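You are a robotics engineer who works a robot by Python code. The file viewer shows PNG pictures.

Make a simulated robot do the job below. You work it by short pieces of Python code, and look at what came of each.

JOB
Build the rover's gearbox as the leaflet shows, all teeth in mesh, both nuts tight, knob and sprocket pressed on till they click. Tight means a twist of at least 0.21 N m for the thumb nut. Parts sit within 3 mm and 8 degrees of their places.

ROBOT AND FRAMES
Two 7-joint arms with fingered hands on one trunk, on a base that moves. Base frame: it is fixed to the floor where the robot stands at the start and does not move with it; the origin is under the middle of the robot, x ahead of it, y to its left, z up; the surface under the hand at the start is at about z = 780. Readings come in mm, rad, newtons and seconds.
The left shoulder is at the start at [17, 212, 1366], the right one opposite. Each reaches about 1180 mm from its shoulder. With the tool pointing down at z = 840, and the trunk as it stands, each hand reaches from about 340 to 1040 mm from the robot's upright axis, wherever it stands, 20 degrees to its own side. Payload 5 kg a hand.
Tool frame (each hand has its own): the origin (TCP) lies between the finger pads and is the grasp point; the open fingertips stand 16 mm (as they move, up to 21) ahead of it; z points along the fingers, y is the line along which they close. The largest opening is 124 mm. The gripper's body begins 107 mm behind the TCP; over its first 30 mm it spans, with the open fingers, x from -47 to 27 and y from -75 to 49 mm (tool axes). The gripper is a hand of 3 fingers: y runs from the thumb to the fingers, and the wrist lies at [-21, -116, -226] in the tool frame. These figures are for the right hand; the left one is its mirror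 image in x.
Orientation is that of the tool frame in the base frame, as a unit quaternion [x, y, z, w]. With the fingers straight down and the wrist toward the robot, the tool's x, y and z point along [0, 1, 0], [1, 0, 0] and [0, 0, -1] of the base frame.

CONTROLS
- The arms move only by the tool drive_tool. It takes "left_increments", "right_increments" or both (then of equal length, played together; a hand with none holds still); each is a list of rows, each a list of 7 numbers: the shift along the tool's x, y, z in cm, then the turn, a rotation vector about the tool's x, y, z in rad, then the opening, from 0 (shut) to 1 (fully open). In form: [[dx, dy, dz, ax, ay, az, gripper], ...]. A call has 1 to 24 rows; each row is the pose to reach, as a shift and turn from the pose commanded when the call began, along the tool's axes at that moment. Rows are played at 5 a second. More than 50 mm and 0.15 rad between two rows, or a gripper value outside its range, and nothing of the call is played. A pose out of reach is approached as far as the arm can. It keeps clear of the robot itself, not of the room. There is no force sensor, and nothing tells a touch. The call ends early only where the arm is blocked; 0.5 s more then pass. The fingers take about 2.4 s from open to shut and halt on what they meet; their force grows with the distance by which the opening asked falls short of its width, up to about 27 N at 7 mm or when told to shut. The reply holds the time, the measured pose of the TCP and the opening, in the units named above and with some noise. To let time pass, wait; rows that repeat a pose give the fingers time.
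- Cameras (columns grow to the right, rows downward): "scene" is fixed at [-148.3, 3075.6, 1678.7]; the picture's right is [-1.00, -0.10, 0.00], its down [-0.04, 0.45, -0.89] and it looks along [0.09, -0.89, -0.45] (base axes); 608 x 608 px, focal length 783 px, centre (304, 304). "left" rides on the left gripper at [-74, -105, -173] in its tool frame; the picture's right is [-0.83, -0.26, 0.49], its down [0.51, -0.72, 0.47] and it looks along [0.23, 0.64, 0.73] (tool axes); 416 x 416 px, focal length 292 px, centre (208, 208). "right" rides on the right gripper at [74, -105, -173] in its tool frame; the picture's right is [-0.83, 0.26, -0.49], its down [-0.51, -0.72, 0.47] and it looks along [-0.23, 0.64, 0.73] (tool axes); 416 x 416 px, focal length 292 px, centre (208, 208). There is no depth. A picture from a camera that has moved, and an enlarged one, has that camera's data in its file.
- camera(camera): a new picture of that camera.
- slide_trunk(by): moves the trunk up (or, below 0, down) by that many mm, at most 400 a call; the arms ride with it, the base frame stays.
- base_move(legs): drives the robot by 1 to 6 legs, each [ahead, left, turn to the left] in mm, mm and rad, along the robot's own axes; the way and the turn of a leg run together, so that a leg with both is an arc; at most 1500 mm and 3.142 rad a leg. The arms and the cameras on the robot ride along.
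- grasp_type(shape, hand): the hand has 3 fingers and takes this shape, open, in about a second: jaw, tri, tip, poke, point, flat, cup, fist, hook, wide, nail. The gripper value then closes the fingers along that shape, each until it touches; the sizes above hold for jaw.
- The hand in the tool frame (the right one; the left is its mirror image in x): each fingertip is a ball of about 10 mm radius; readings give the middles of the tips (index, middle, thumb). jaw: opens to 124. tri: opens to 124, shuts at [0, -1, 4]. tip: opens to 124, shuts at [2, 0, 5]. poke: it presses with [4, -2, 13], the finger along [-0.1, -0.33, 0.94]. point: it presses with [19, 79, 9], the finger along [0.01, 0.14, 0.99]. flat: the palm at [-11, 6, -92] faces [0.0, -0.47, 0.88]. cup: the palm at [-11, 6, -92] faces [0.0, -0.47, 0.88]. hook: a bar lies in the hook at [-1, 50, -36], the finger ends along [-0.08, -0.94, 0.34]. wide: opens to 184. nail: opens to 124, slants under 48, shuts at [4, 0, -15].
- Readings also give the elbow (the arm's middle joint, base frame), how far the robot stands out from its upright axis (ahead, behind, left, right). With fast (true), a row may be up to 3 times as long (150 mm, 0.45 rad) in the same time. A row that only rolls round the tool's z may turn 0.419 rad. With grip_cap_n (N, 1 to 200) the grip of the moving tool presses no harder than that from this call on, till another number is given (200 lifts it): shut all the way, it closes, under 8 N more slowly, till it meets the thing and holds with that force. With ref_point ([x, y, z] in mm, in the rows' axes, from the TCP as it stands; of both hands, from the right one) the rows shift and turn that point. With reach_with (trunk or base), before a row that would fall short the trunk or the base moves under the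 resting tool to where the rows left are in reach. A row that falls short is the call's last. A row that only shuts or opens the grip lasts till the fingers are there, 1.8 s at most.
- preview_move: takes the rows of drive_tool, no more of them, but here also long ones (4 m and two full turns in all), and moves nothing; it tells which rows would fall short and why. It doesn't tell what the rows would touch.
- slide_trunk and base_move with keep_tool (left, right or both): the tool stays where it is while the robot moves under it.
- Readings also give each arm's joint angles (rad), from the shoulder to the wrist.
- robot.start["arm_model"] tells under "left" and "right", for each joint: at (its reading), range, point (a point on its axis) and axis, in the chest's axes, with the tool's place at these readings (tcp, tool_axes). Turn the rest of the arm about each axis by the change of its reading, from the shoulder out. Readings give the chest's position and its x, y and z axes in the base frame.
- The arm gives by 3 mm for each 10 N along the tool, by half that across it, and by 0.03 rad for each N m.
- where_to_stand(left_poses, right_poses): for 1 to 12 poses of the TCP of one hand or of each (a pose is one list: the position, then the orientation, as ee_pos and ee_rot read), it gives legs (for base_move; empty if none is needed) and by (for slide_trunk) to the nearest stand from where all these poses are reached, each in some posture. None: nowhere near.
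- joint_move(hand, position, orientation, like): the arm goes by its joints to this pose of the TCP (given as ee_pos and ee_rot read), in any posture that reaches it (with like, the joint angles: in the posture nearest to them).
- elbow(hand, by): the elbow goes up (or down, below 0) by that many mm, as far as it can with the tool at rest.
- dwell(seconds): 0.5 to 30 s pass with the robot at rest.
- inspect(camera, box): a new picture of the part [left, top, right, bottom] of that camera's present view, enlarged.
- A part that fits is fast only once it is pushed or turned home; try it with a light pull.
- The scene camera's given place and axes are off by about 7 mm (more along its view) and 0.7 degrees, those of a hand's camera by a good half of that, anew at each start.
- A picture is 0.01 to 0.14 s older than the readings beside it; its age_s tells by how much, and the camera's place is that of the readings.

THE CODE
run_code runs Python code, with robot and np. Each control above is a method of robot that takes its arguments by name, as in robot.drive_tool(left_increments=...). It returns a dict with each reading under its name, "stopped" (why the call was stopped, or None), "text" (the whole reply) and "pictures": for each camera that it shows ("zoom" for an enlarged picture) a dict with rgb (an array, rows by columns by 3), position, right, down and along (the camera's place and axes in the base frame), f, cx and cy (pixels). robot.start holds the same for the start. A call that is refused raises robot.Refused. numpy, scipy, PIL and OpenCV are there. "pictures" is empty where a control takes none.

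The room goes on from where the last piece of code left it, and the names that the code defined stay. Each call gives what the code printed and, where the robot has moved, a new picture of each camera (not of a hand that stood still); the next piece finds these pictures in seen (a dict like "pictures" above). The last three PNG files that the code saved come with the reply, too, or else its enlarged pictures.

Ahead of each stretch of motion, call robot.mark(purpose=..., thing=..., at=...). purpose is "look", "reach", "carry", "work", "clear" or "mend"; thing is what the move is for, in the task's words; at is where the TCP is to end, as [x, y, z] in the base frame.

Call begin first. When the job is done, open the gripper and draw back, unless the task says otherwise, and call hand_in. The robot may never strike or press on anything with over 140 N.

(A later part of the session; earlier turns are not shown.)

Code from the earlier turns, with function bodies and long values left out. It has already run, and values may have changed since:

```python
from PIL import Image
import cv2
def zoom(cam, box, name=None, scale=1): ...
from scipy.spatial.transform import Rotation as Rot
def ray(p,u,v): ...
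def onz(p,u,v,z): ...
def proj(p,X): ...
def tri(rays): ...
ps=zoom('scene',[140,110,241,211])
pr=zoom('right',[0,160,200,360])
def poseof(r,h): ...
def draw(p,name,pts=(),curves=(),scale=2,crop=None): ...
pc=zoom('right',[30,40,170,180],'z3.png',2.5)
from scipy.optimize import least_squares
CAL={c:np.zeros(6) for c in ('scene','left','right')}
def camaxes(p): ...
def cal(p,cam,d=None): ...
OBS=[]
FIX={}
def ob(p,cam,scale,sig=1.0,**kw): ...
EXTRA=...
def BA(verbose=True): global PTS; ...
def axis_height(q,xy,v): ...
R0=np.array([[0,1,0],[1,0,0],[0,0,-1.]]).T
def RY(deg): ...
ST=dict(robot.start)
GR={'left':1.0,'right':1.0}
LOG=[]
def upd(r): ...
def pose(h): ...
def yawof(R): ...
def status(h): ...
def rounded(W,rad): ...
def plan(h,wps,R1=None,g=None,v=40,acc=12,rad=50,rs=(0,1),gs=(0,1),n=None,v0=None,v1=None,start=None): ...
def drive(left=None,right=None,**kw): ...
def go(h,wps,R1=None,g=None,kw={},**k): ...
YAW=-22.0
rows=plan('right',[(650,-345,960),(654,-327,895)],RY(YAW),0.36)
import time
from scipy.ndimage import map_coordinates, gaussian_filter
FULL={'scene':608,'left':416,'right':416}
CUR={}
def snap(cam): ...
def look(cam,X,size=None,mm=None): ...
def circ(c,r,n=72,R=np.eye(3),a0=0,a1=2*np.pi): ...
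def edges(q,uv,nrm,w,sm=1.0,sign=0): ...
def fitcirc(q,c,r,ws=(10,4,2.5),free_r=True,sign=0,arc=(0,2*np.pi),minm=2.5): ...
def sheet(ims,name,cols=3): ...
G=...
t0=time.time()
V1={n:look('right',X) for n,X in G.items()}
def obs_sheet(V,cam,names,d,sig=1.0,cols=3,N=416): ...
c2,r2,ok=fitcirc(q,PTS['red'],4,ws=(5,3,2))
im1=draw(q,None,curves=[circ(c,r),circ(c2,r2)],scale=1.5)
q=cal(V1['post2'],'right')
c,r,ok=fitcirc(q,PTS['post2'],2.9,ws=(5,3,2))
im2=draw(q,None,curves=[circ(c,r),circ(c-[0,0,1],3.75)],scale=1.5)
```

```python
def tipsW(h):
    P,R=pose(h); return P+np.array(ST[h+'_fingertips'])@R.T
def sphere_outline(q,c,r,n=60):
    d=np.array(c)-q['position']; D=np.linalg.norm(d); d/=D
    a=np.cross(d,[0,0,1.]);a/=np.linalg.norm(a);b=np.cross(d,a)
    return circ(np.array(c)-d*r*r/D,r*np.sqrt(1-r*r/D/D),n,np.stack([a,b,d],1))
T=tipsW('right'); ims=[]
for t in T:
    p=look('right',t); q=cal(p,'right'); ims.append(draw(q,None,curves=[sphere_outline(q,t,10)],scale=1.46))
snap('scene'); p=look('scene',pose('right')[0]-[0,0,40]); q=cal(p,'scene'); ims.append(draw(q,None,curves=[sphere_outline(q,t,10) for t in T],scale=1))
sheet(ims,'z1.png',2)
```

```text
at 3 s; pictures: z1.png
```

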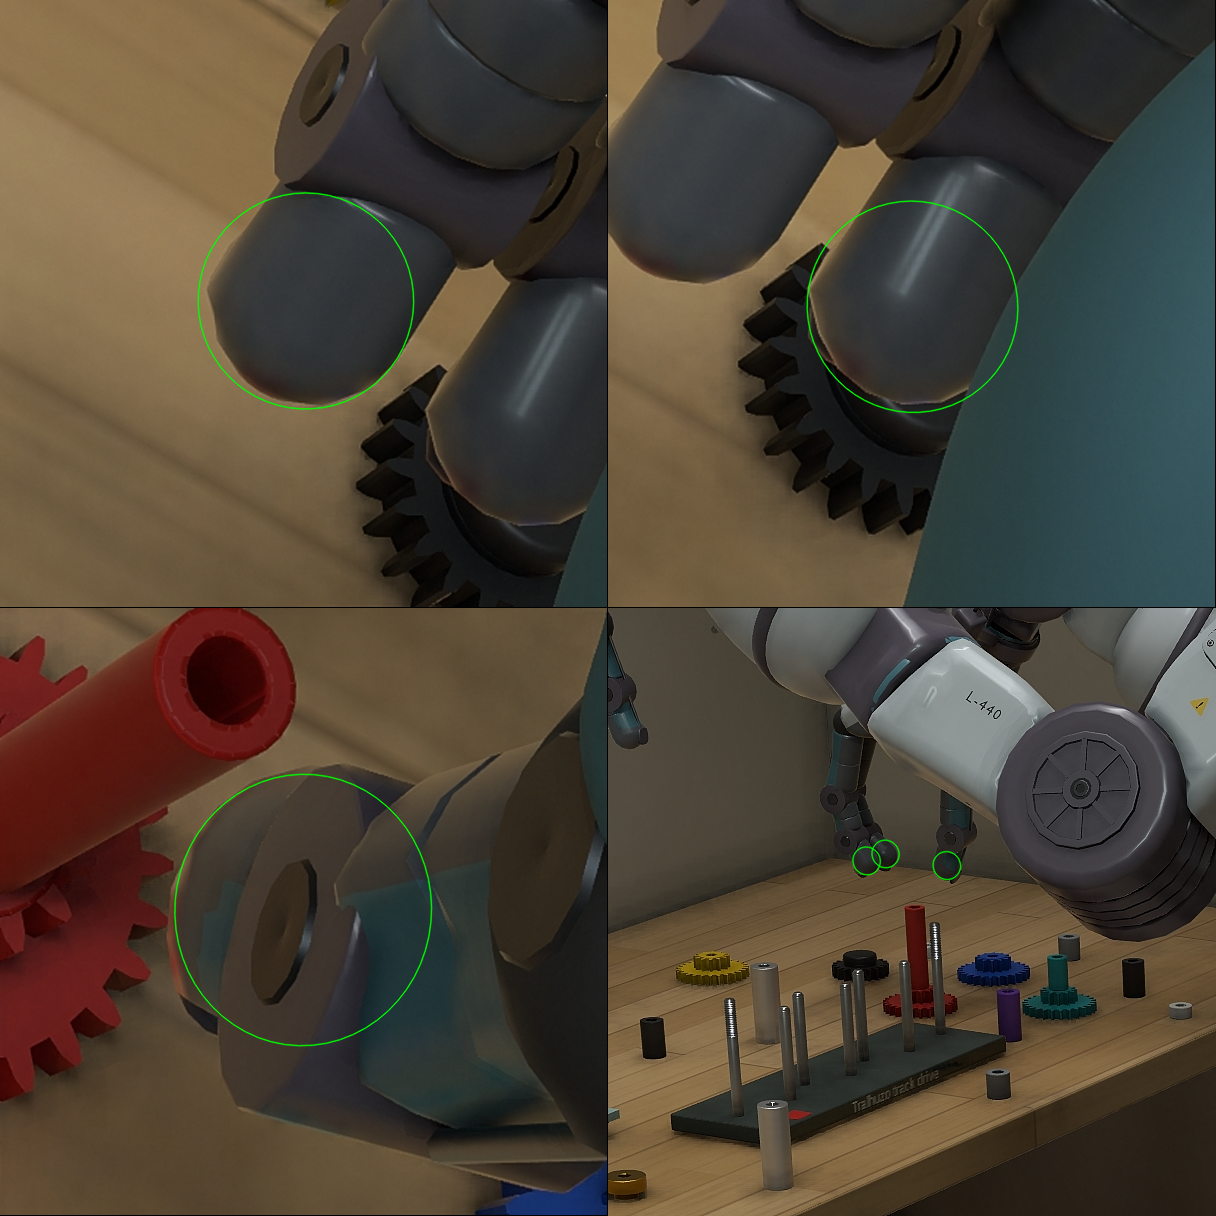

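```python
def tcp_for(X,off,R):
    return np.array(X,float)-R@np.array(off,float)
def grip(h,g,cap=None):
    kw={} if cap is None else dict(grip_cap_n=cap)
    r=drive(**{h:[[0,0,0,0,0,0,g]]},**kw); status(h); return r
Rg=RY(YAW)
Pg=tcp_for([652.45,-326.2,822],[-0.6,1.8,0],Rg)
robot.mark(purpose='reach',thing='red gear',at=Pg.tolist())
go('right',[Pg+[0,0,35],Pg],Rg,0.22,v=25,acc=8,rad=20,gs=(0.3,1))
grip('right',0.0,15)
```

```text
right t 5.1 P [ 650.  -326.3  822. ] yaw -22.33 z-axis [    2.2    -3.3 -1000. ] open 29.6 tips [[12.1, 23.2, 5.1], [-11.3, 23.0, 3.3], [0.2, -22.3, 2.6]]
right t 6.6 P [ 649.8 -326.5  822. ] yaw -22.27 z-axis [    1.7    -6.1 -1000. ] open 0.0 tips [[13.7, 5.0, 4.4], [-12.3, 5.7, 4.2], [-0.1, -6.6, 2.9]]
at 7 s; pictures: scene, right
```

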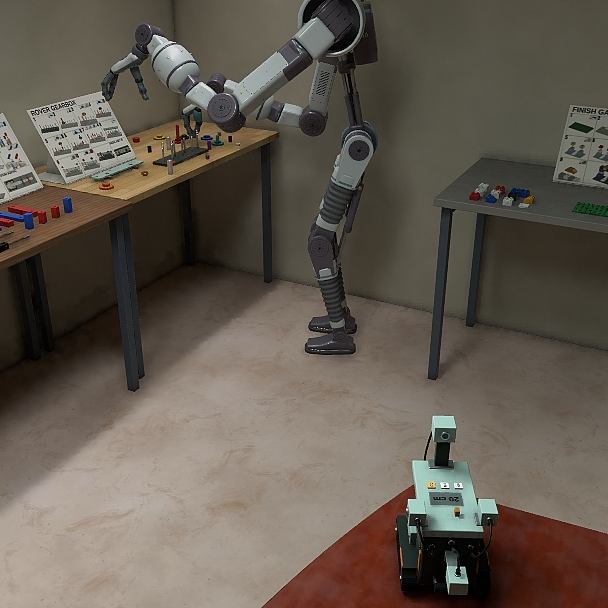

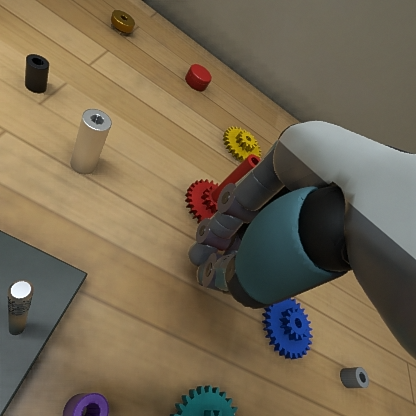

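```python
snap('right');snap('scene')
p=zoom('right',[150,110,330,290],'z1.png',2.5)
p=look('scene',[680,-330,830]); Image.fromarray(p['rgb']).resize((1216,1216),Image.LANCZOS).save('z2.png'); psr=p
print(LOG[-1])
```

```text
{'stopped': None, 'time_s': 6.6, 'left_ee_pos': [806.8, 92.9, 1069.5], 'left_ee_rot': [0.707, 0.707, 0.001, 0.0], 'left_opening': 123.5, 'left_shape': 'jaw', 'left_fingertips': [[-9.5, 71.1, 3.6], [16.6, 71.5, 4.9], [-0.4, -72.5, 2.1]], 'left_joint angles': [0.99, 0.278, -0.525, 1.627, 0.321, -1.63, 0.522], 'left_elbow': [377.3, 324.0, 1065.2], 'right_ee_pos': [649.8, -326.5, 822.0], 'right_ee_rot': [0.83, 0.557, -0.001, 0.003], 'right_opening': 0.0, 'right_shape': 'tri', 'right_fingertips': [[13.7, 5.0, 4.4], [-12.3, 5.7, 4.2], [-0.1, -6.6, 2.9]], 'right_joint angles': [0.314, 0.201, 0.024, 1.84, -0.045, -1.375, 0.393], 'right_elbow': [115.3, -308.2, 907.2], "right joints allow a turn about the tool's z of": [3.316, -4.014], 'trunk travel left (down, up)': [-549.0, 14.0], 'robot x, y, heading': [-3.0, 1.6, -0.0], 'stands out': [903.0, 260.0, 413.0, 397.0], 'chest position': [-3.7, -0.1, 1370.4], 'chest axes': [[0.9838, 0.0, -0.1792], [0.0, 1.0, 0.0], [0.1792, 0.0, 0.9838]]}
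at 7 s; pictures: z1.png, z2.png
```

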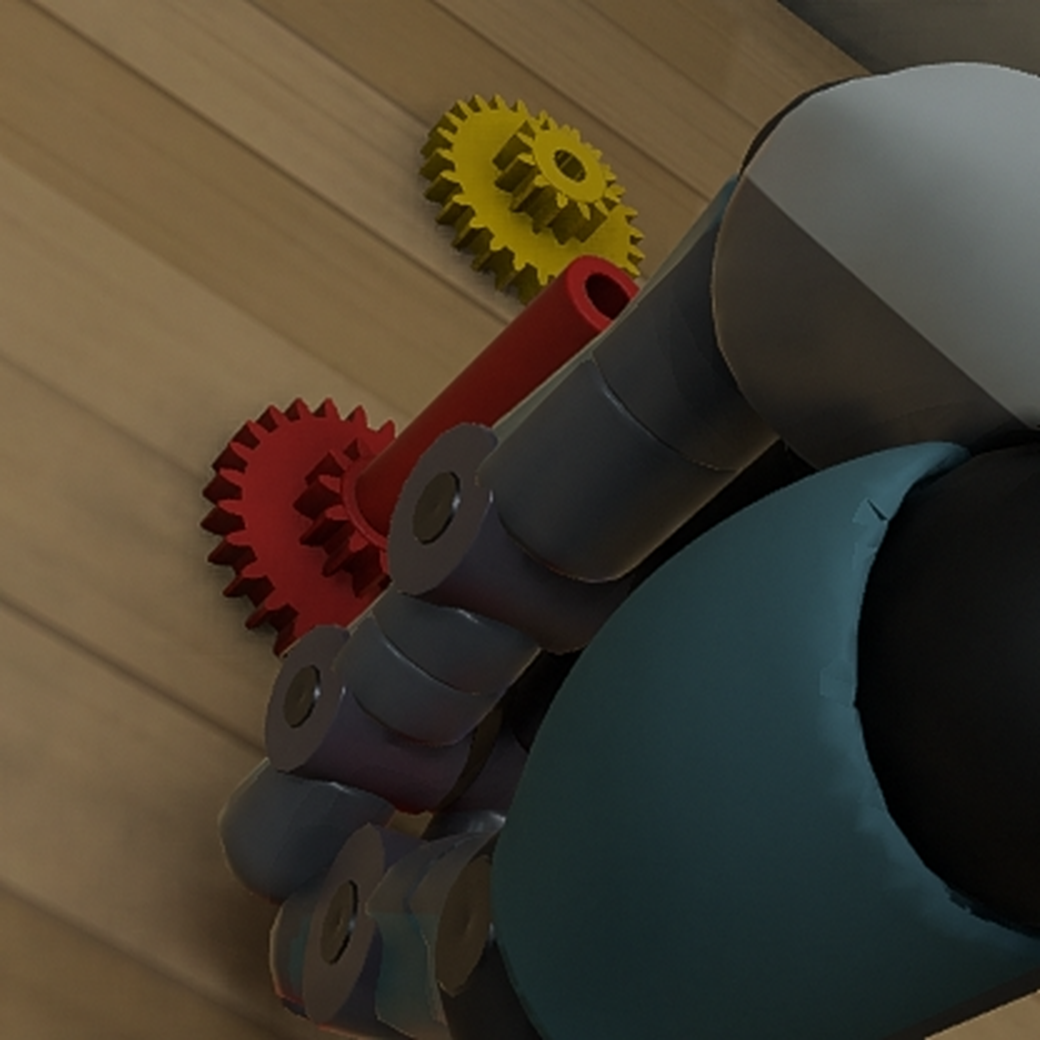

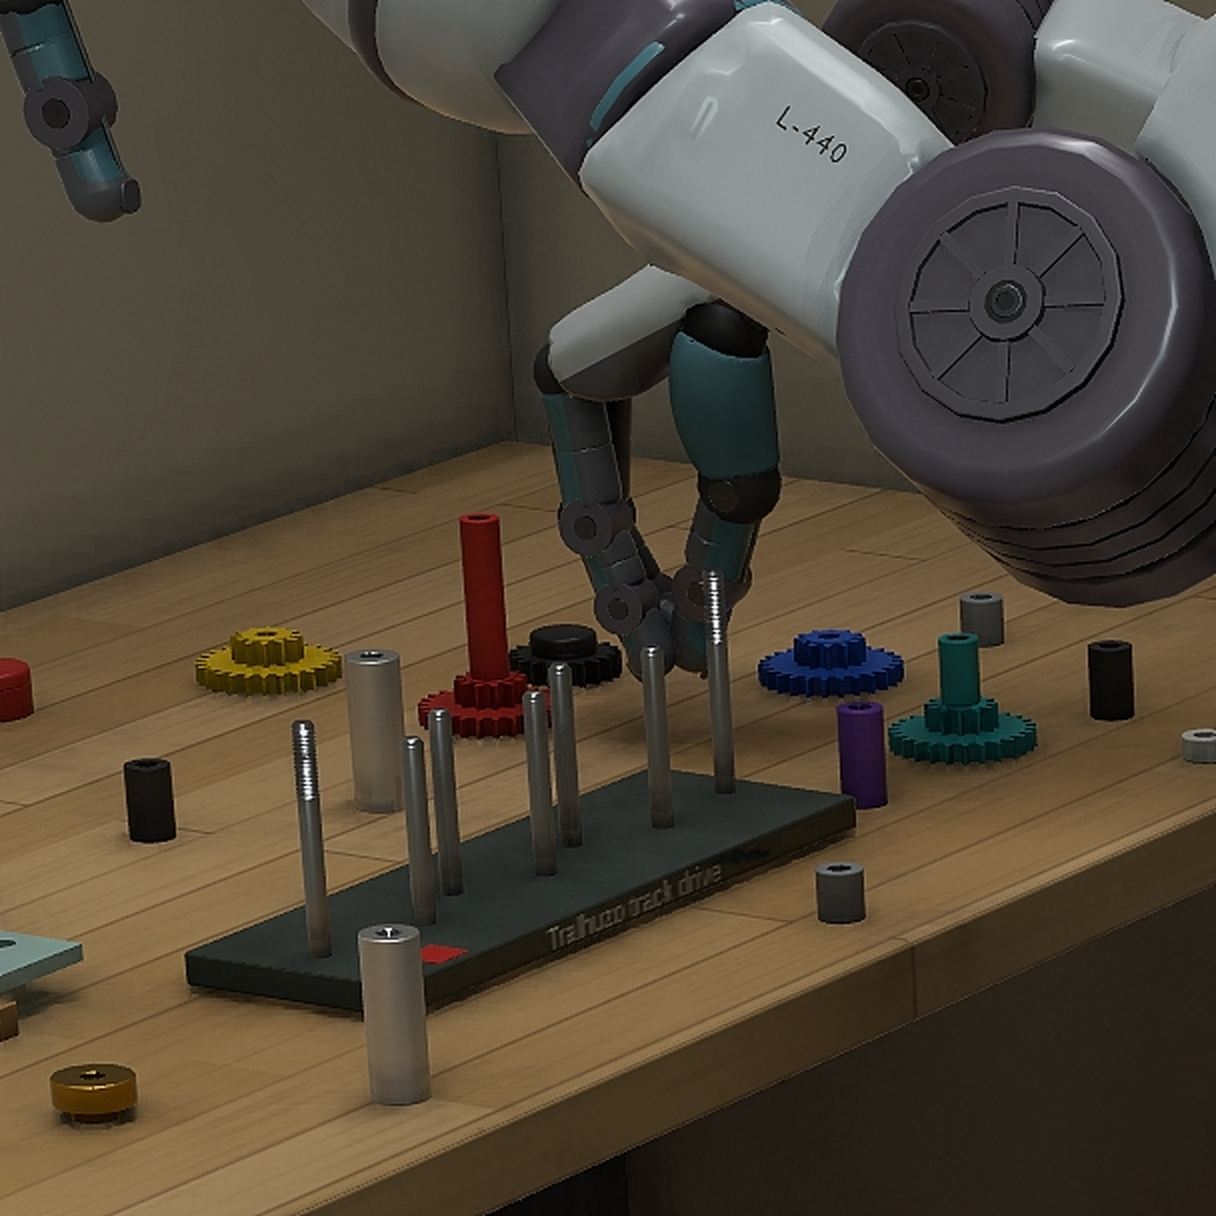

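```python
pz=zoom('right',[150,110,330,290])
X,e=tri([ray(cal(pz,'right'),606/2.5,295/2.5),ray(cal(psr,'scene'),480/2,518/2)]); print(X,e)
print(onz(cal(pz,'right'),606/2.5,295/2.5,856.6))
for row in ([0,0,0,0,0,0,0],[0,0,-20,0,0,0,0],[100,0,0,0,0,0,0]):
    print(robot.preview_move(right_increments=[row])['text'])
print(tipsW('right'))
G=dict(so2=PTS['so2'],bk1=PTS['bk1'],nut2=PTS['nut2'],knob=PTS['knob'],yel=PTS['yel'],gr2=PTS['gr2'],pur=(568,-250,815.8),post2=PTS['post2'],blue=PTS['blue'])
V2={n:look('right',X) for n,X in G.items()}
sheet([draw(cal(V2[n],'right'),None,[G[n]],scale=1) for n in G],'z1.png')
```

```text
[ 731.33 -350.4   857.3 ] [np.float64(0.03978177228845051), np.float64(0.03978177228891271)]
[ 732.16 -351.11  856.6 ]
every row is in reach
right fingertips at the last pose, as now bent (base frame): [[660.0, -316.0, 817.0], [652.0, -340.0, 818.0], [646.0, -325.0, 819.0]]
every row is in reach
right fingertips at the last pose, as now bent (base frame): [[660.0, -316.0, 1017.0], [651.0, -339.0, 1018.0], [646.0, -324.0, 1019.0]]
right hand would fall short: row 1 (row 1: the arm would meet the other arm; short by 599.0 mm and 0.0 rad; no clear posture reaches the last pose from here; it does with the base 318.0 mm ahead and 318.0 to the left and the trunk moved by -150.0; with reach_with the robot looks for a place from which the rows are in reach)
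right fingertips at the last pose, as now bent (base frame): [[1037.0, 610.0, 816.0], [1028.0, 586.0, 817.0], [1023.0, 602.0, 818.0]]
[[ 659.63 -315.74  817.55]
 [ 650.42 -340.07  817.88]
 [ 643.66 -324.11  819.08]]
at 7 s; pictures: scene, z1.png
```

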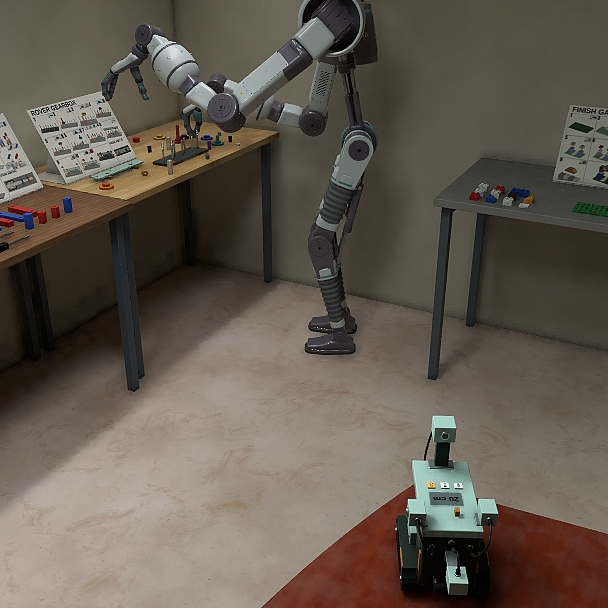

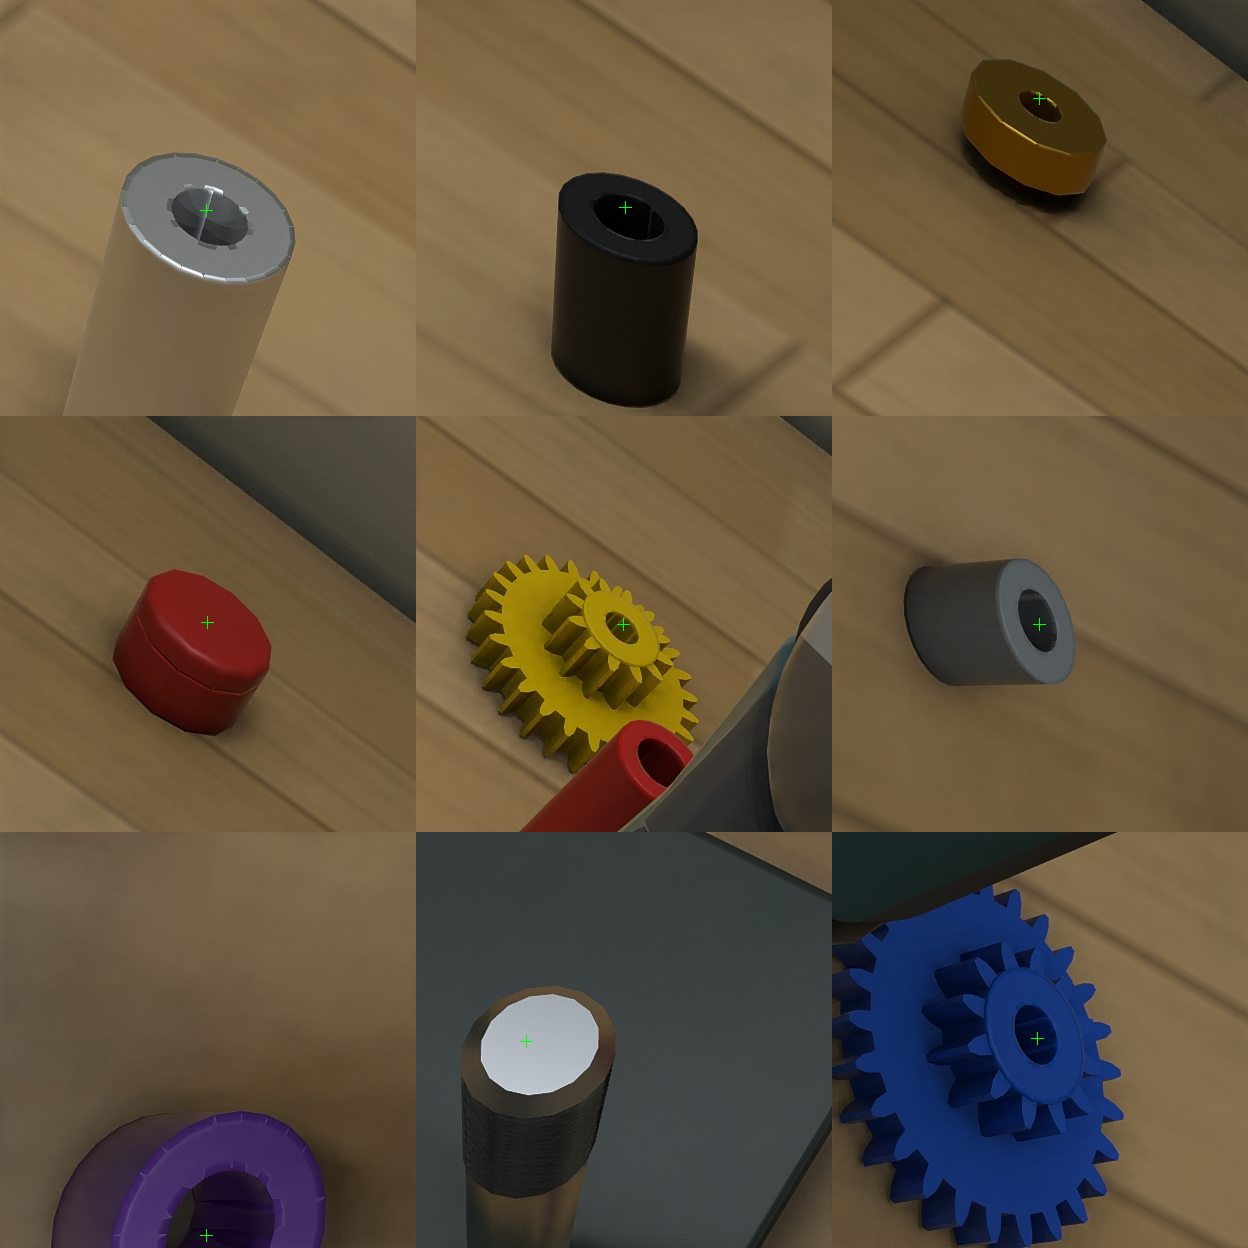

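```python
obs_sheet(V2,'right',list(G),dict(so2=(210,216),bk1=(629,217),nut2=(1040,106),knob=(208,625),yel=(622,628),gr2=(1037,620),post2=(539.5,1044),blue=(1035,1035)))
ob(pz,'right',2.5,1.0,redB=(606,295)); ob(psr,'scene',2,0.7,redB=(480,518))
BA()
import re
def cmdR(h):
    def tp(row):
        t=robot.preview_move(**{h+'_increments':[row]})['text']
        return np.array(eval(re.search(r'base frame\): (\[\[.*\]\])',t).group(1))).mean(0)
    M=np.zeros((3,3))
    for i in range(3):
        a=[0.]*6+[GR[h]]; b=list(a); a[i]=390.; b[i]=-390.
        M[:,i]=(tp(a)-tp(b))/7800
    U,_,Vt=np.linalg.svd(M); return U@Vt
t0=time.time(); Rc=cmdR('right'); print(time.time()-t0, yawof(Rc), Rc[:,2]*1000)
q=cal(V2['blue'],'right'); c=PTS['blue']
cs=[circ(c,14),circ(c,9),circ(c-[0,0,9.5],14),circ(c-[0,0,10.5],30),circ(c-[0,0,17.5],30)]
im1=draw(q,None,curves=cs,scale=2)
sheet([im1],'z1.png')
```

```text
scene [  3.74   2.2  -12.17] [10.54  5.17 -3.6 ] sd [4.38 4.   6.76] [1.17 1.2  1.94]
left [-0.62  2.32 -4.45] [-5.76 -2.33 -2.09] sd [2.37 2.46 1.6 ] [4.46 3.99 2.52]
right [-2.14  0.06 -7.21] [ -1.41  -0.08 -10.65] sd [1.29 0.99 1.22] [1.36 1.25 1.71]
bk1 [ 814.97 -177.57  805.29] [0.85 1.08 1.18]
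blue [ 615.61 -425.95  797.41] [0.86 1.29 1.05]
cornA [749.03  18.37 792.4 ] [1.11 2.5  1.3 ]
gr2 [ 569.45 -493.8   798.33] [0.93 1.34 1.07]
h3 [876.49 173.21 796.99] [1.34 2.49 1.2 ]
h4 [849.47 145.32 797.01] [1.29 2.46 1.2 ]
h5 [849.34 106.45 797.02] [1.26 2.47 1.21]
h6 [822.11  78.45 797.13] [1.21 2.46 1.22]
h7 [810.06  29.42 797.06] [1.16 2.51 1.2 ]
knob [ 923.35 -345.23  795.61] [0.81 0.91 1.19]
lcorn [842.49 -71.03 784.01] [1.25 2.82 1.45]
lm [ 878.66  109.61 1064.66] [0.67 0.7  0.65]
lt [ 734.61   92.58 1067.22] [0.66 0.7  0.64]
nut1 [739.99 166.38 793.52] [1.22 2.4  1.2 ]
nut2 [ 968.19 -241.35  791.68] [1.14 0.91 1.27]
org [839.75 339.73 797.34] [1.43 2.72 1.07]
pcA [826.68   8.44 797.05] [1.19 2.56 1.23]
pcB [782.66  26.25 797.15] [1.13 2.5  1.22]
post1 [702.13  18.26 873.94] [1.06 2.39 1.48]
post2 [ 609.06 -209.27  874.51] [0.93 1.37 1.1 ]
red [ 651.67 -326.83  855.9 ] [0.82 1.25 1.11]
redB [ 731.08 -350.79  857.33] [0.98 1.37 1.17]
rt [ 538.02 -523.22 1036.69] [0.66 0.7  0.66]
so2 [ 742.62 -227.87  834.58] [0.83 1.16 1.07]
spr [ 719.26 -422.02  796.54] [0.85 1.14 1.17]
yel [ 832.33 -406.95  797.31] [0.69 0.94 1.07]
rms 0.6980798714574601 [('scene', 'gr2', array([ 0.68, -2.65])), ('right', 'red', array([-2.13,  1.22])), ('right', 'bk1', array([-0.05,  2.58])), ('right', 'bk1', array([ 0.3 , -2.14]))]
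Traceback (most recent call last):
  File "code18", line 15, in <module>
    t0=time.time(); Rc=cmdR('right'); print(time.time()-t0, yawof(Rc), Rc[:,2]*1000)
                       ~~~~^^^^^^^^^
  File "code18", line 13, in cmdR
    M[:,i]=(tp(a)-tp(b))/7800
            ~~^^^
  File "code18", line 8, in tp
    t=robot.preview_move(**{h+'_increments':[row]})['text']
      ~~~~~~~~~~~~~~~~~~^^^^^^^^^^^^^^^^^^^^^^^^^^^
Refused: 390.0 is not a number from -150 to 150
at 7 s; pictures: none, as the robot has not moved
```

```python
STOP={}
def skey(p,cam): return (cam,)+tuple(np.round(p['position'],1))+tuple(np.round(p['along'],4))
def cal(p,cam,d=None,e=None):
    d=CAL[cam] if d is None else d
    if e is None: e=STOP.get(skey(p,cam),np.zeros(6))
    d=d+e
    M=camaxes(p); q=dict(p)
    q['position']=np.array(p['position'])+M@d[:3]
    M2=M@Rot.from_rotvec(d[3:]).as_matrix()
    q['right'],q['down'],q['along']=M2.T
    return q
from scipy.sparse import lil_matrix
def BA(verbose=True,show=None):
    global PTS
    names=sorted({o[2] for o in OBS}); ni={n:i for i,n in enumerate(names)}
    X0=[]
    for n in names:
        oo=[o for o in OBS if o[2]==n]
        if n in PTS: X0.append(PTS[n])
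        elif n in FIX: X0.append(FIX[n][0])
        else: X0.append(tri([ray(cal(o[0],o[1]),o[3],o[4]) for o in oo])[0])
    cams=['scene','left','right']; keys=sorted({skey(o[0],o[1]) for o in OBS if o[1]!='scene'}); ki={k:i for i,k in enumerate(keys)}
    sig={'scene':np.array([5,5,10,.008,.008,.008]),'left':np.array([3,3,3,.005,.005,.005]),'right':np.array([3,3,3,.005,.005,.005])}
    se=np.array([.35,.35,.35,.0015,.0015,.0015]); K=len(keys); o0=18+6*K
    M=np.array([camaxes(o[0]) for o in OBS]); C=np.array([o[0]['position'] for o in OBS]); F=np.array([o[0]['f'] for o in OBS]); PP=np.array([[o[0]['cx'],o[0]['cy']] for o in OBS])
    UV=np.array([o[3:5] for o in OBS]); SG=np.array([o[5] for o in OBS]); ci=np.array([cams.index(o[1]) for o in OBS]); kk=np.array([ki.get(skey(o[0],o[1]),K) for o in OBS]); pi=np.array([ni[o[2]] for o in OBS])
    def res(x):
        D=x[:18].reshape(3,6); E=np.vstack([x[18:o0].reshape(-1,6),np.zeros(6)]); X=x[o0:].reshape(-1,3); P=dict(zip(names,X))
        d=D[ci]+E[kk]; Y=np.einsum('nji,nj->ni',M,X[pi]-C)-d[:,:3]; Y=Rot.from_rotvec(d[:,3:]).inv().apply(Y)
        r=[((PP+F[:,None]*Y[:,:2]/Y[:,2:]-UV)/SG[:,None]).ravel()]
        r+=[D[i]/sig[c] for i,c in enumerate(cams)]+[(E[:K]/se).ravel()]
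        for n,(Xf,s) in FIX.items():
            if n in P: r.append((P[n]-Xf)/s)
        for e in EXTRA: r.append(np.array(e(P)))
        return np.concatenate(r)
    x0=np.concatenate([CAL[c] for c in cams]+[STOP.get(k,np.zeros(6)) for k in keys]+X0)
    s=least_squares(res,x0,x_scale=np.concatenate([sig[c] for c in cams]+[se]*K+[np.ones(3*len(names))]),loss='soft_l1',f_scale=2)
    for i,c in enumerate(cams): CAL[c]=s.x[6*i:6*i+6]
    for i,k in enumerate(keys): STOP[k]=s.x[18+6*i:24+6*i]
    PTS=dict(zip(names,s.x[o0:].reshape(-1,3)))
    sd=np.sqrt(np.diag(np.linalg.pinv(s.jac.T@s.jac,hermitian=True,rcond=1e-14)))
    if verbose:
        for i,c in enumerate(cams): print(c,CAL[c][:3],CAL[c][3:]*1000,'sd',sd[6*i:6*i+3],sd[6*i+3:6*i+6]*1000)
        for k in keys[-12:]: print(k[:4][0],np.array(k[1:4]),STOP[k][:3],STOP[k][3:]*1000)
        for i,n in enumerate(names):
            if show is None or n in show: print(n,PTS[n],sd[o0+3*i:o0+3+3*i])
        r=s.fun[:2*len(OBS)].reshape(-1,2)
        print('rms',np.sqrt((r**2).mean()),[(OBS[i][1],OBS[i][2],r[i]) for i in range(len(OBS)) if abs(r[i]).max()>2])
BA()
def cmdR(h):
    def tp(row):
        t=robot.preview_move(**{h+'_increments':[row]})['text']
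        return np.array(eval(re.search(r'base frame\): (\[\[.*\]\])',t).group(1))).mean(0)
    M=np.zeros((3,3))
    for i in range(2):
        a=[0.]*6+[GR[h]]; b=list(a); a[i]=150.; b[i]=-150.
        M[:,i]=(tp(a)-tp(b))/3000
    M[:,2]=np.cross(M[:,0],M[:,1])
    U,_,Vt=np.linalg.svd(M); return U@Vt
t0=time.time(); Rc=cmdR('right'); print(time.time()-t0, yawof(Rc), Rc[:,2]*1000)
q=cal(V2['blue'],'right'); c=PTS['blue']
cs=[circ(c,14),circ(c,9),circ(c-[0,0,9.5],14),circ(c-[0,0,10.5],30),circ(c-[0,0,17.5],30)]
im1=draw(q,None,curves=cs,scale=2)
sheet([im1],'z1.png')
```

```text
scene [-0.13 -0.14 -1.25] [10.42  5.3  -1.77] sd [4.41 3.97 7.24] [1.2  1.33 1.99]
left [ 1.01  1.28 -3.71] [-3.07  0.11 -2.52] sd [2.41 2.35 1.62] [4.16 3.98 2.77]
right [ 0.06 -0.33 -5.06] [-2.05 -4.75 -7.46] sd [1.66 1.06 1.57] [2.   2.29 2.31]
left [ 703.3   20.2 1243.2] [ 0.01  0.02 -0.04] [-0.26  0.01 -0.22]
right [ 504.7 -450.1 1211.2] [-0.03  0.14 -0.02] [-0.22 -0.07 -1.89]
right [ 580.9 -218.   992.9] [ 0.03 -0.16 -0.5 ] [ 0.21 -0.35  1.36]
right [ 584.5 -220.1 1068. ] [0.   0.02 0.43] [-0.17  0.03 -0.18]
bk1 [ 815.47 -179.3   806.28] [1.07 1.74 1.16]
blue [ 616.43 -426.14  797.34] [1.19 1.81 1.11]
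cornA [750.12  15.28 792.46] [1.25 2.58 1.35]
gr2 [ 570.56 -494.2   797.28] [1.28 1.84 1.17]
h3 [877.45 169.45 797.18] [1.44 2.58 1.25]
h4 [850.46 141.7  797.19] [1.4  2.55 1.25]
h5 [850.29 102.97 797.21] [1.38 2.56 1.26]
h6 [823.09  75.1  797.3 ] [1.34 2.55 1.26]
h7 [811.02  26.21 797.23] [1.3  2.59 1.25]
knob [ 922.61 -346.05  796.13] [1.16 1.66 1.26]
lcorn [843.33 -74.2  784.14] [1.41 2.91 1.5 ]
lm [ 878.51  109.54 1064.71] [0.65 0.69 0.65]
lt [ 734.56   92.56 1067.23] [0.65 0.69 0.64]
nut1 [741.31 162.89 793.6 ] [1.33 2.49 1.24]
nut2 [ 965.57 -242.75  793.86] [1.59 1.69 1.42]
org [841.03 335.34 797.34] [1.5  2.81 1.13]
pcA [827.59   5.24 797.22] [1.33 2.64 1.28]
pcB [783.67  23.1  797.3 ] [1.27 2.58 1.27]
post1 [703.23  15.48 873.79] [1.19 2.46 1.51]
post2 [ 610.46 -211.1   874.1 ] [1.14 1.85 1.17]
red [ 652.45 -327.78  856.29] [1.1  1.76 1.09]
redB [ 731.55 -352.06  857.28] [1.22 1.89 1.21]
rt [ 538.09 -523.18 1036.55] [0.67 0.7  0.67]
so2 [ 743.28 -229.54  835.19] [1.07 1.75 1.11]
spr [ 719.59 -422.39  796.79] [1.18 1.72 1.22]
yel [ 832.11 -407.39  797.38] [1.12 1.62 1.14]
rms 0.42823862550839553 []
4.739723205566406 -22.140663669369346 [    0.11    -1.49 -1000.  ]
at 7 s; pictures: scene, z1.png
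```

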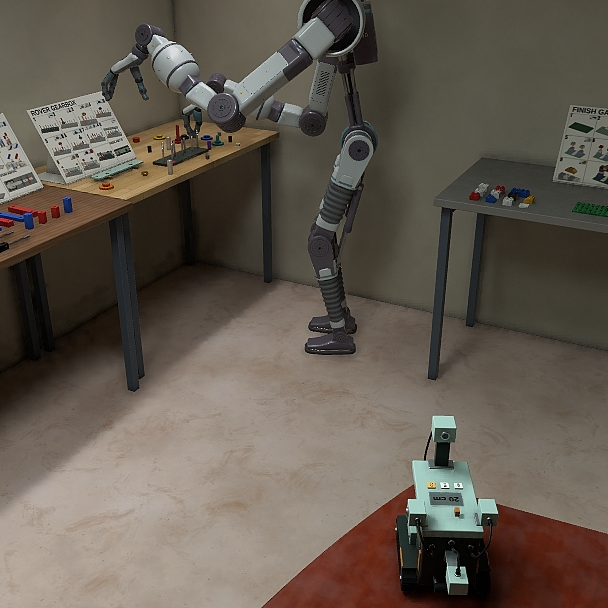

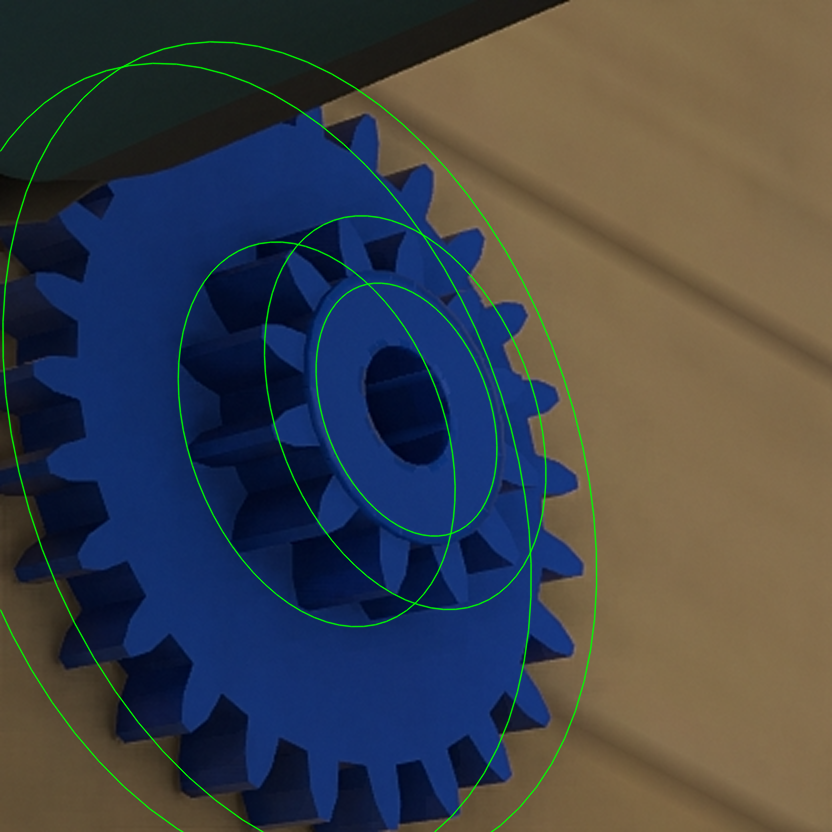

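```python
CMD={'right':[np.array([650.8,-325.6,822.0]),Rc],'left':[np.array(robot.start['left_ee_pos'],float),cmdR('left')]}
def drive(left=None,right=None,**kw):
    a={}
    if left is not None and right is not None:
        n=max(len(left),len(right)); left=left+[left[-1]]*(n-len(left)); right=right+[right[-1]]*(n-len(right))
    if left is not None: a['left_increments']=left
    if right is not None: a['right_increments']=right
    r=upd(robot.drive_tool(**a,**kw))
    for h,rows in (('left',left),('right',right)):
        if rows is None: continue
        GR[h]=rows[-1][6]; P,R=CMD[h]
        if r.get('stopped'): print(r['text']); CMD[h]=[pose(h)[0],cmdR(h)]
        else: CMD[h]=[P+R@np.array(rows[-1][:3])*10,R@Rot.from_rotvec(rows[-1][3:6]).as_matrix()]
    return r
def status(h):
    P,R=pose(h); print(h,'t',ST['time_s'],'P',P,'err',P-CMD[h][0],'yaw %.2f'%yawof(R),'z-axis',np.round(R[:2,2]*1000,1),'open',ST[h+'_opening'],'tips',ST[h+'_fingertips'])
def mk(h,wps,R1=None,g=None,**k):
    rows=plan(h,wps,R1,g,start=CMD[h],**k); assert len(rows)<=24,len(rows); return rows
def go(h,wps,R1=None,g=None,kw={},**k):
    r=drive(**{h:mk(h,wps,R1,g,**k)},**kw); status(h); return r
Rg=RY(YAW); Pg=tcp_for([731.5,-351.5,803],[0,1.1,0],Rg)
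robot.mark(purpose='mend',thing='red gear',at=Pg.tolist())
go('right',[(651,-326,900),(Pg[0],Pg[1],900),Pg],Rg,0.33,v=30,acc=10,rad=30,gs=(0.05,0.45))
snap('right'); X=np.array([731.5,-351.5,797.4])
p1=look('right',X,size=110); p2=look('right',X+[0,0,60]); snap('scene'); p3=look('scene',X)
sheet([draw(cal(p1,'right'),None,curves=[circ(X,14),circ(X-[0,0,10],30)],scale=1.46),draw(cal(p2,'right'),None,curves=[circ(X+[0,0,59.5],7.5)],scale=1.46),p3['rgb']],'z1.png',2)
```

```text
right t 9.4 P [ 730.1 -351.9  802. ] err [-0.38 -0.81 -1.  ] yaw -21.86 z-axis [ 2.8 -0.5] open 38.8 tips [[12.2, 29.5, 5.9], [-12.5, 29.6, 5.0], [-0.7, -30.6, 4.2]]
at 9 s; pictures: scene, right, z1.png
```

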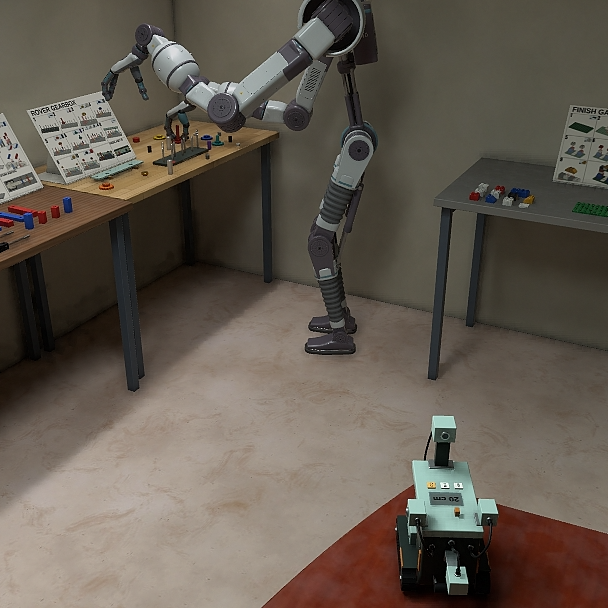

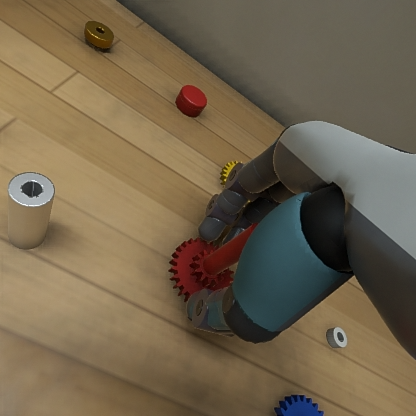

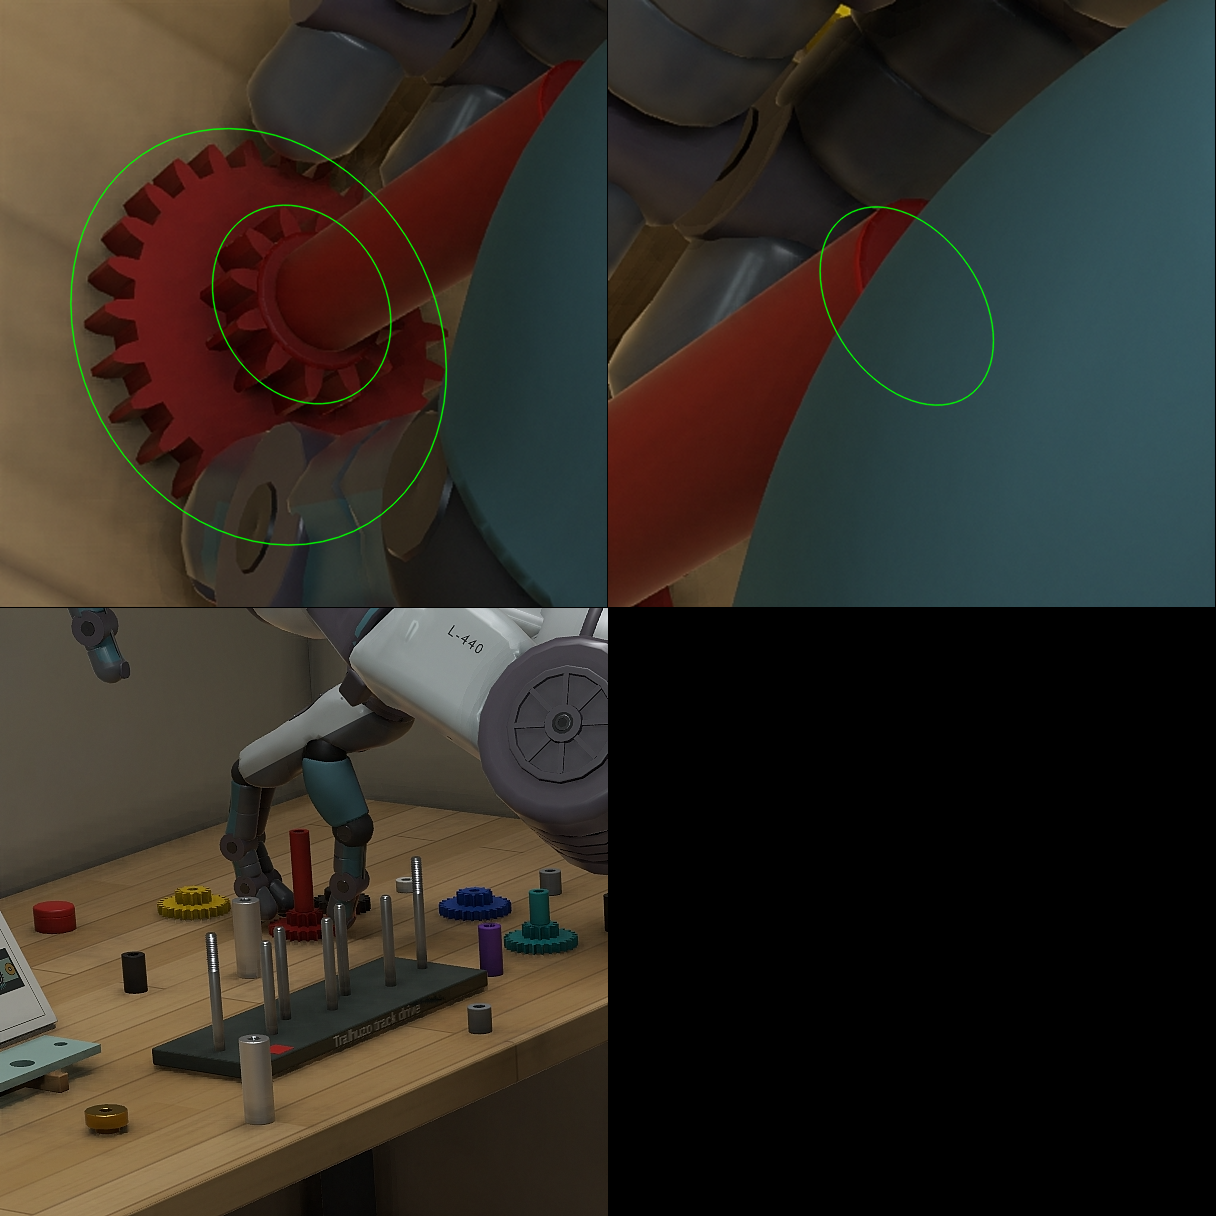

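```python
def rectify(q,c,half=35,res=0.1,R=np.eye(3)):
    n=int(2*half/res); a=(np.arange(n)+.5)*res-half
    X,Y=np.meshgrid(a,-a); W=np.array(c)+np.stack([X,Y,0*X],-1)@R.T
    uv=(proj(q,W.reshape(-1,3)).reshape(n,n,2)-0.5).astype(np.float32)
    return cv2.remap(q['rgb'],uv[...,0],uv[...,1],cv2.INTER_CUBIC)
def gam(im,g=0.6): return (255*(im/255.)**g).astype(np.uint8)
def toothline(N,ph=0,n=1):
    ro=N+2.0; rr=N-2.3; pts=[]
    prof=[(rr,1.35),(N-0.7,1.35),(N+0.6,0.95),(ro,0.35)]
    for k in range(N):
        a=ph+2*np.pi*k/N
        for r,w in [(r,-w) for r,w in prof]+prof[::-1]:
            pts.append([r*np.cos(a)-w*np.sin(a),r*np.sin(a)+w*np.cos(a),0])
    pts.append(pts[0]); return np.array(pts)
def rdraw(im,curves,half=35,res=0.1):
    im=im.copy()
    for C in curves:
        uv=np.c_[(C[:,0]+half)/res-.5,(half-C[:,1])/res-.5]
        cv2.polylines(im,[np.round(uv*16).astype(np.int32)],False,(0,255,0),1,cv2.LINE_AA,4)
    return im
q=cal(p1,'right'); qb=cal(V2['blue'],'right'); cb=PTS['blue']
ims=[rdraw(gam(rectify(q,[731.5,-351.5,787.3],32)),[circ([0,0,0],26)],32), rdraw(gam(rectify(q,[731.5,-351.5,797.0],32)),[circ([0,0,0],14)],32),
     rdraw(gam(rectify(qb,cb-[0,0,10],32)),[circ([0,0,0],28)],32), rdraw(gam(rectify(qb,cb-[0,0,0.4],32)),[circ([0,0,0],14)],32)]
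sheet(ims,'z1.png',2)
```

```text
at 9 s; pictures: z1.png
```

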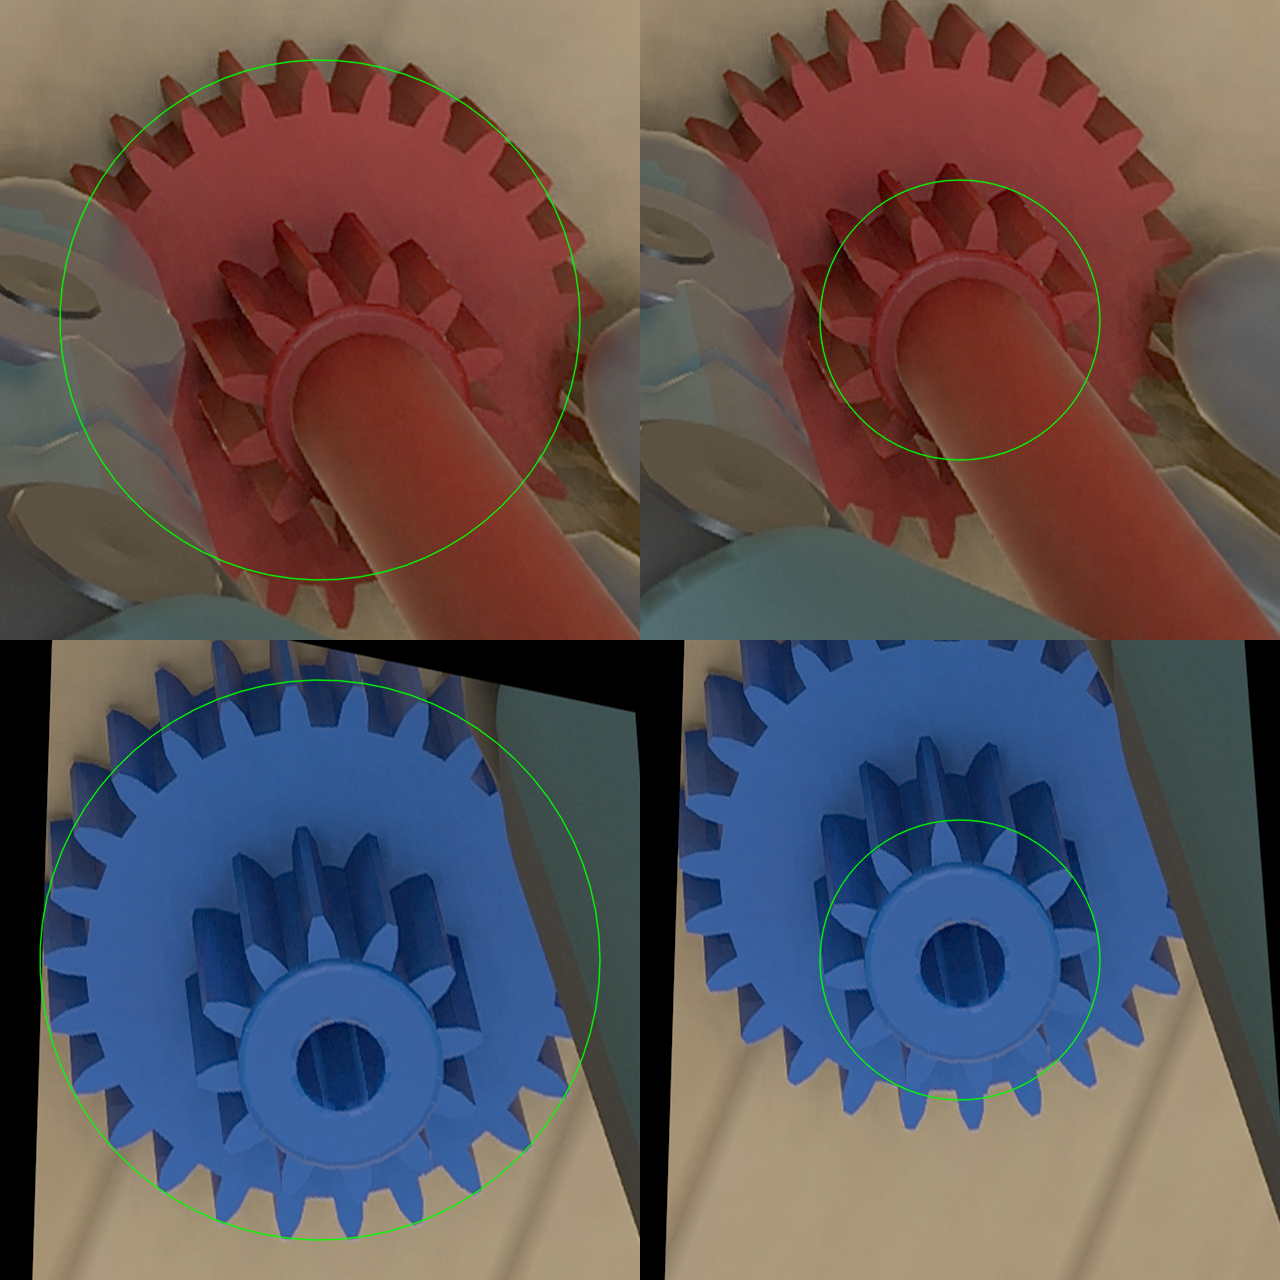

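```python
ob(pr,'right',2.5,0.5,wh1=(645,554))
G=dict(so2=PTS['so2'],nut2=PTS['nut2'],knob=PTS['knob'],wh1=onz(cal(pr,'right'),645.5/2.5,554.5/2.5,789))
V3={n:look('right',X) for n,X in G.items()}
ims=[draw(cal(V3[n],'right'),None,[G[n]],scale=1) for n in G]
sheet(ims,'z1.png')
draw(cal(p3,'scene'),'z2.png',[PTS['redB'],G['wh1']],scale=2); print(G)
```

```text
{'so2': array([ 743.28, -229.54,  835.19]), 'nut2': array([ 965.57, -242.75,  793.86]), 'knob': array([ 922.61, -346.05,  796.13]), 'wh1': array([ 683.76, -490.57,  789.  ])}
at 9 s; pictures: z1.png, z2.png
```

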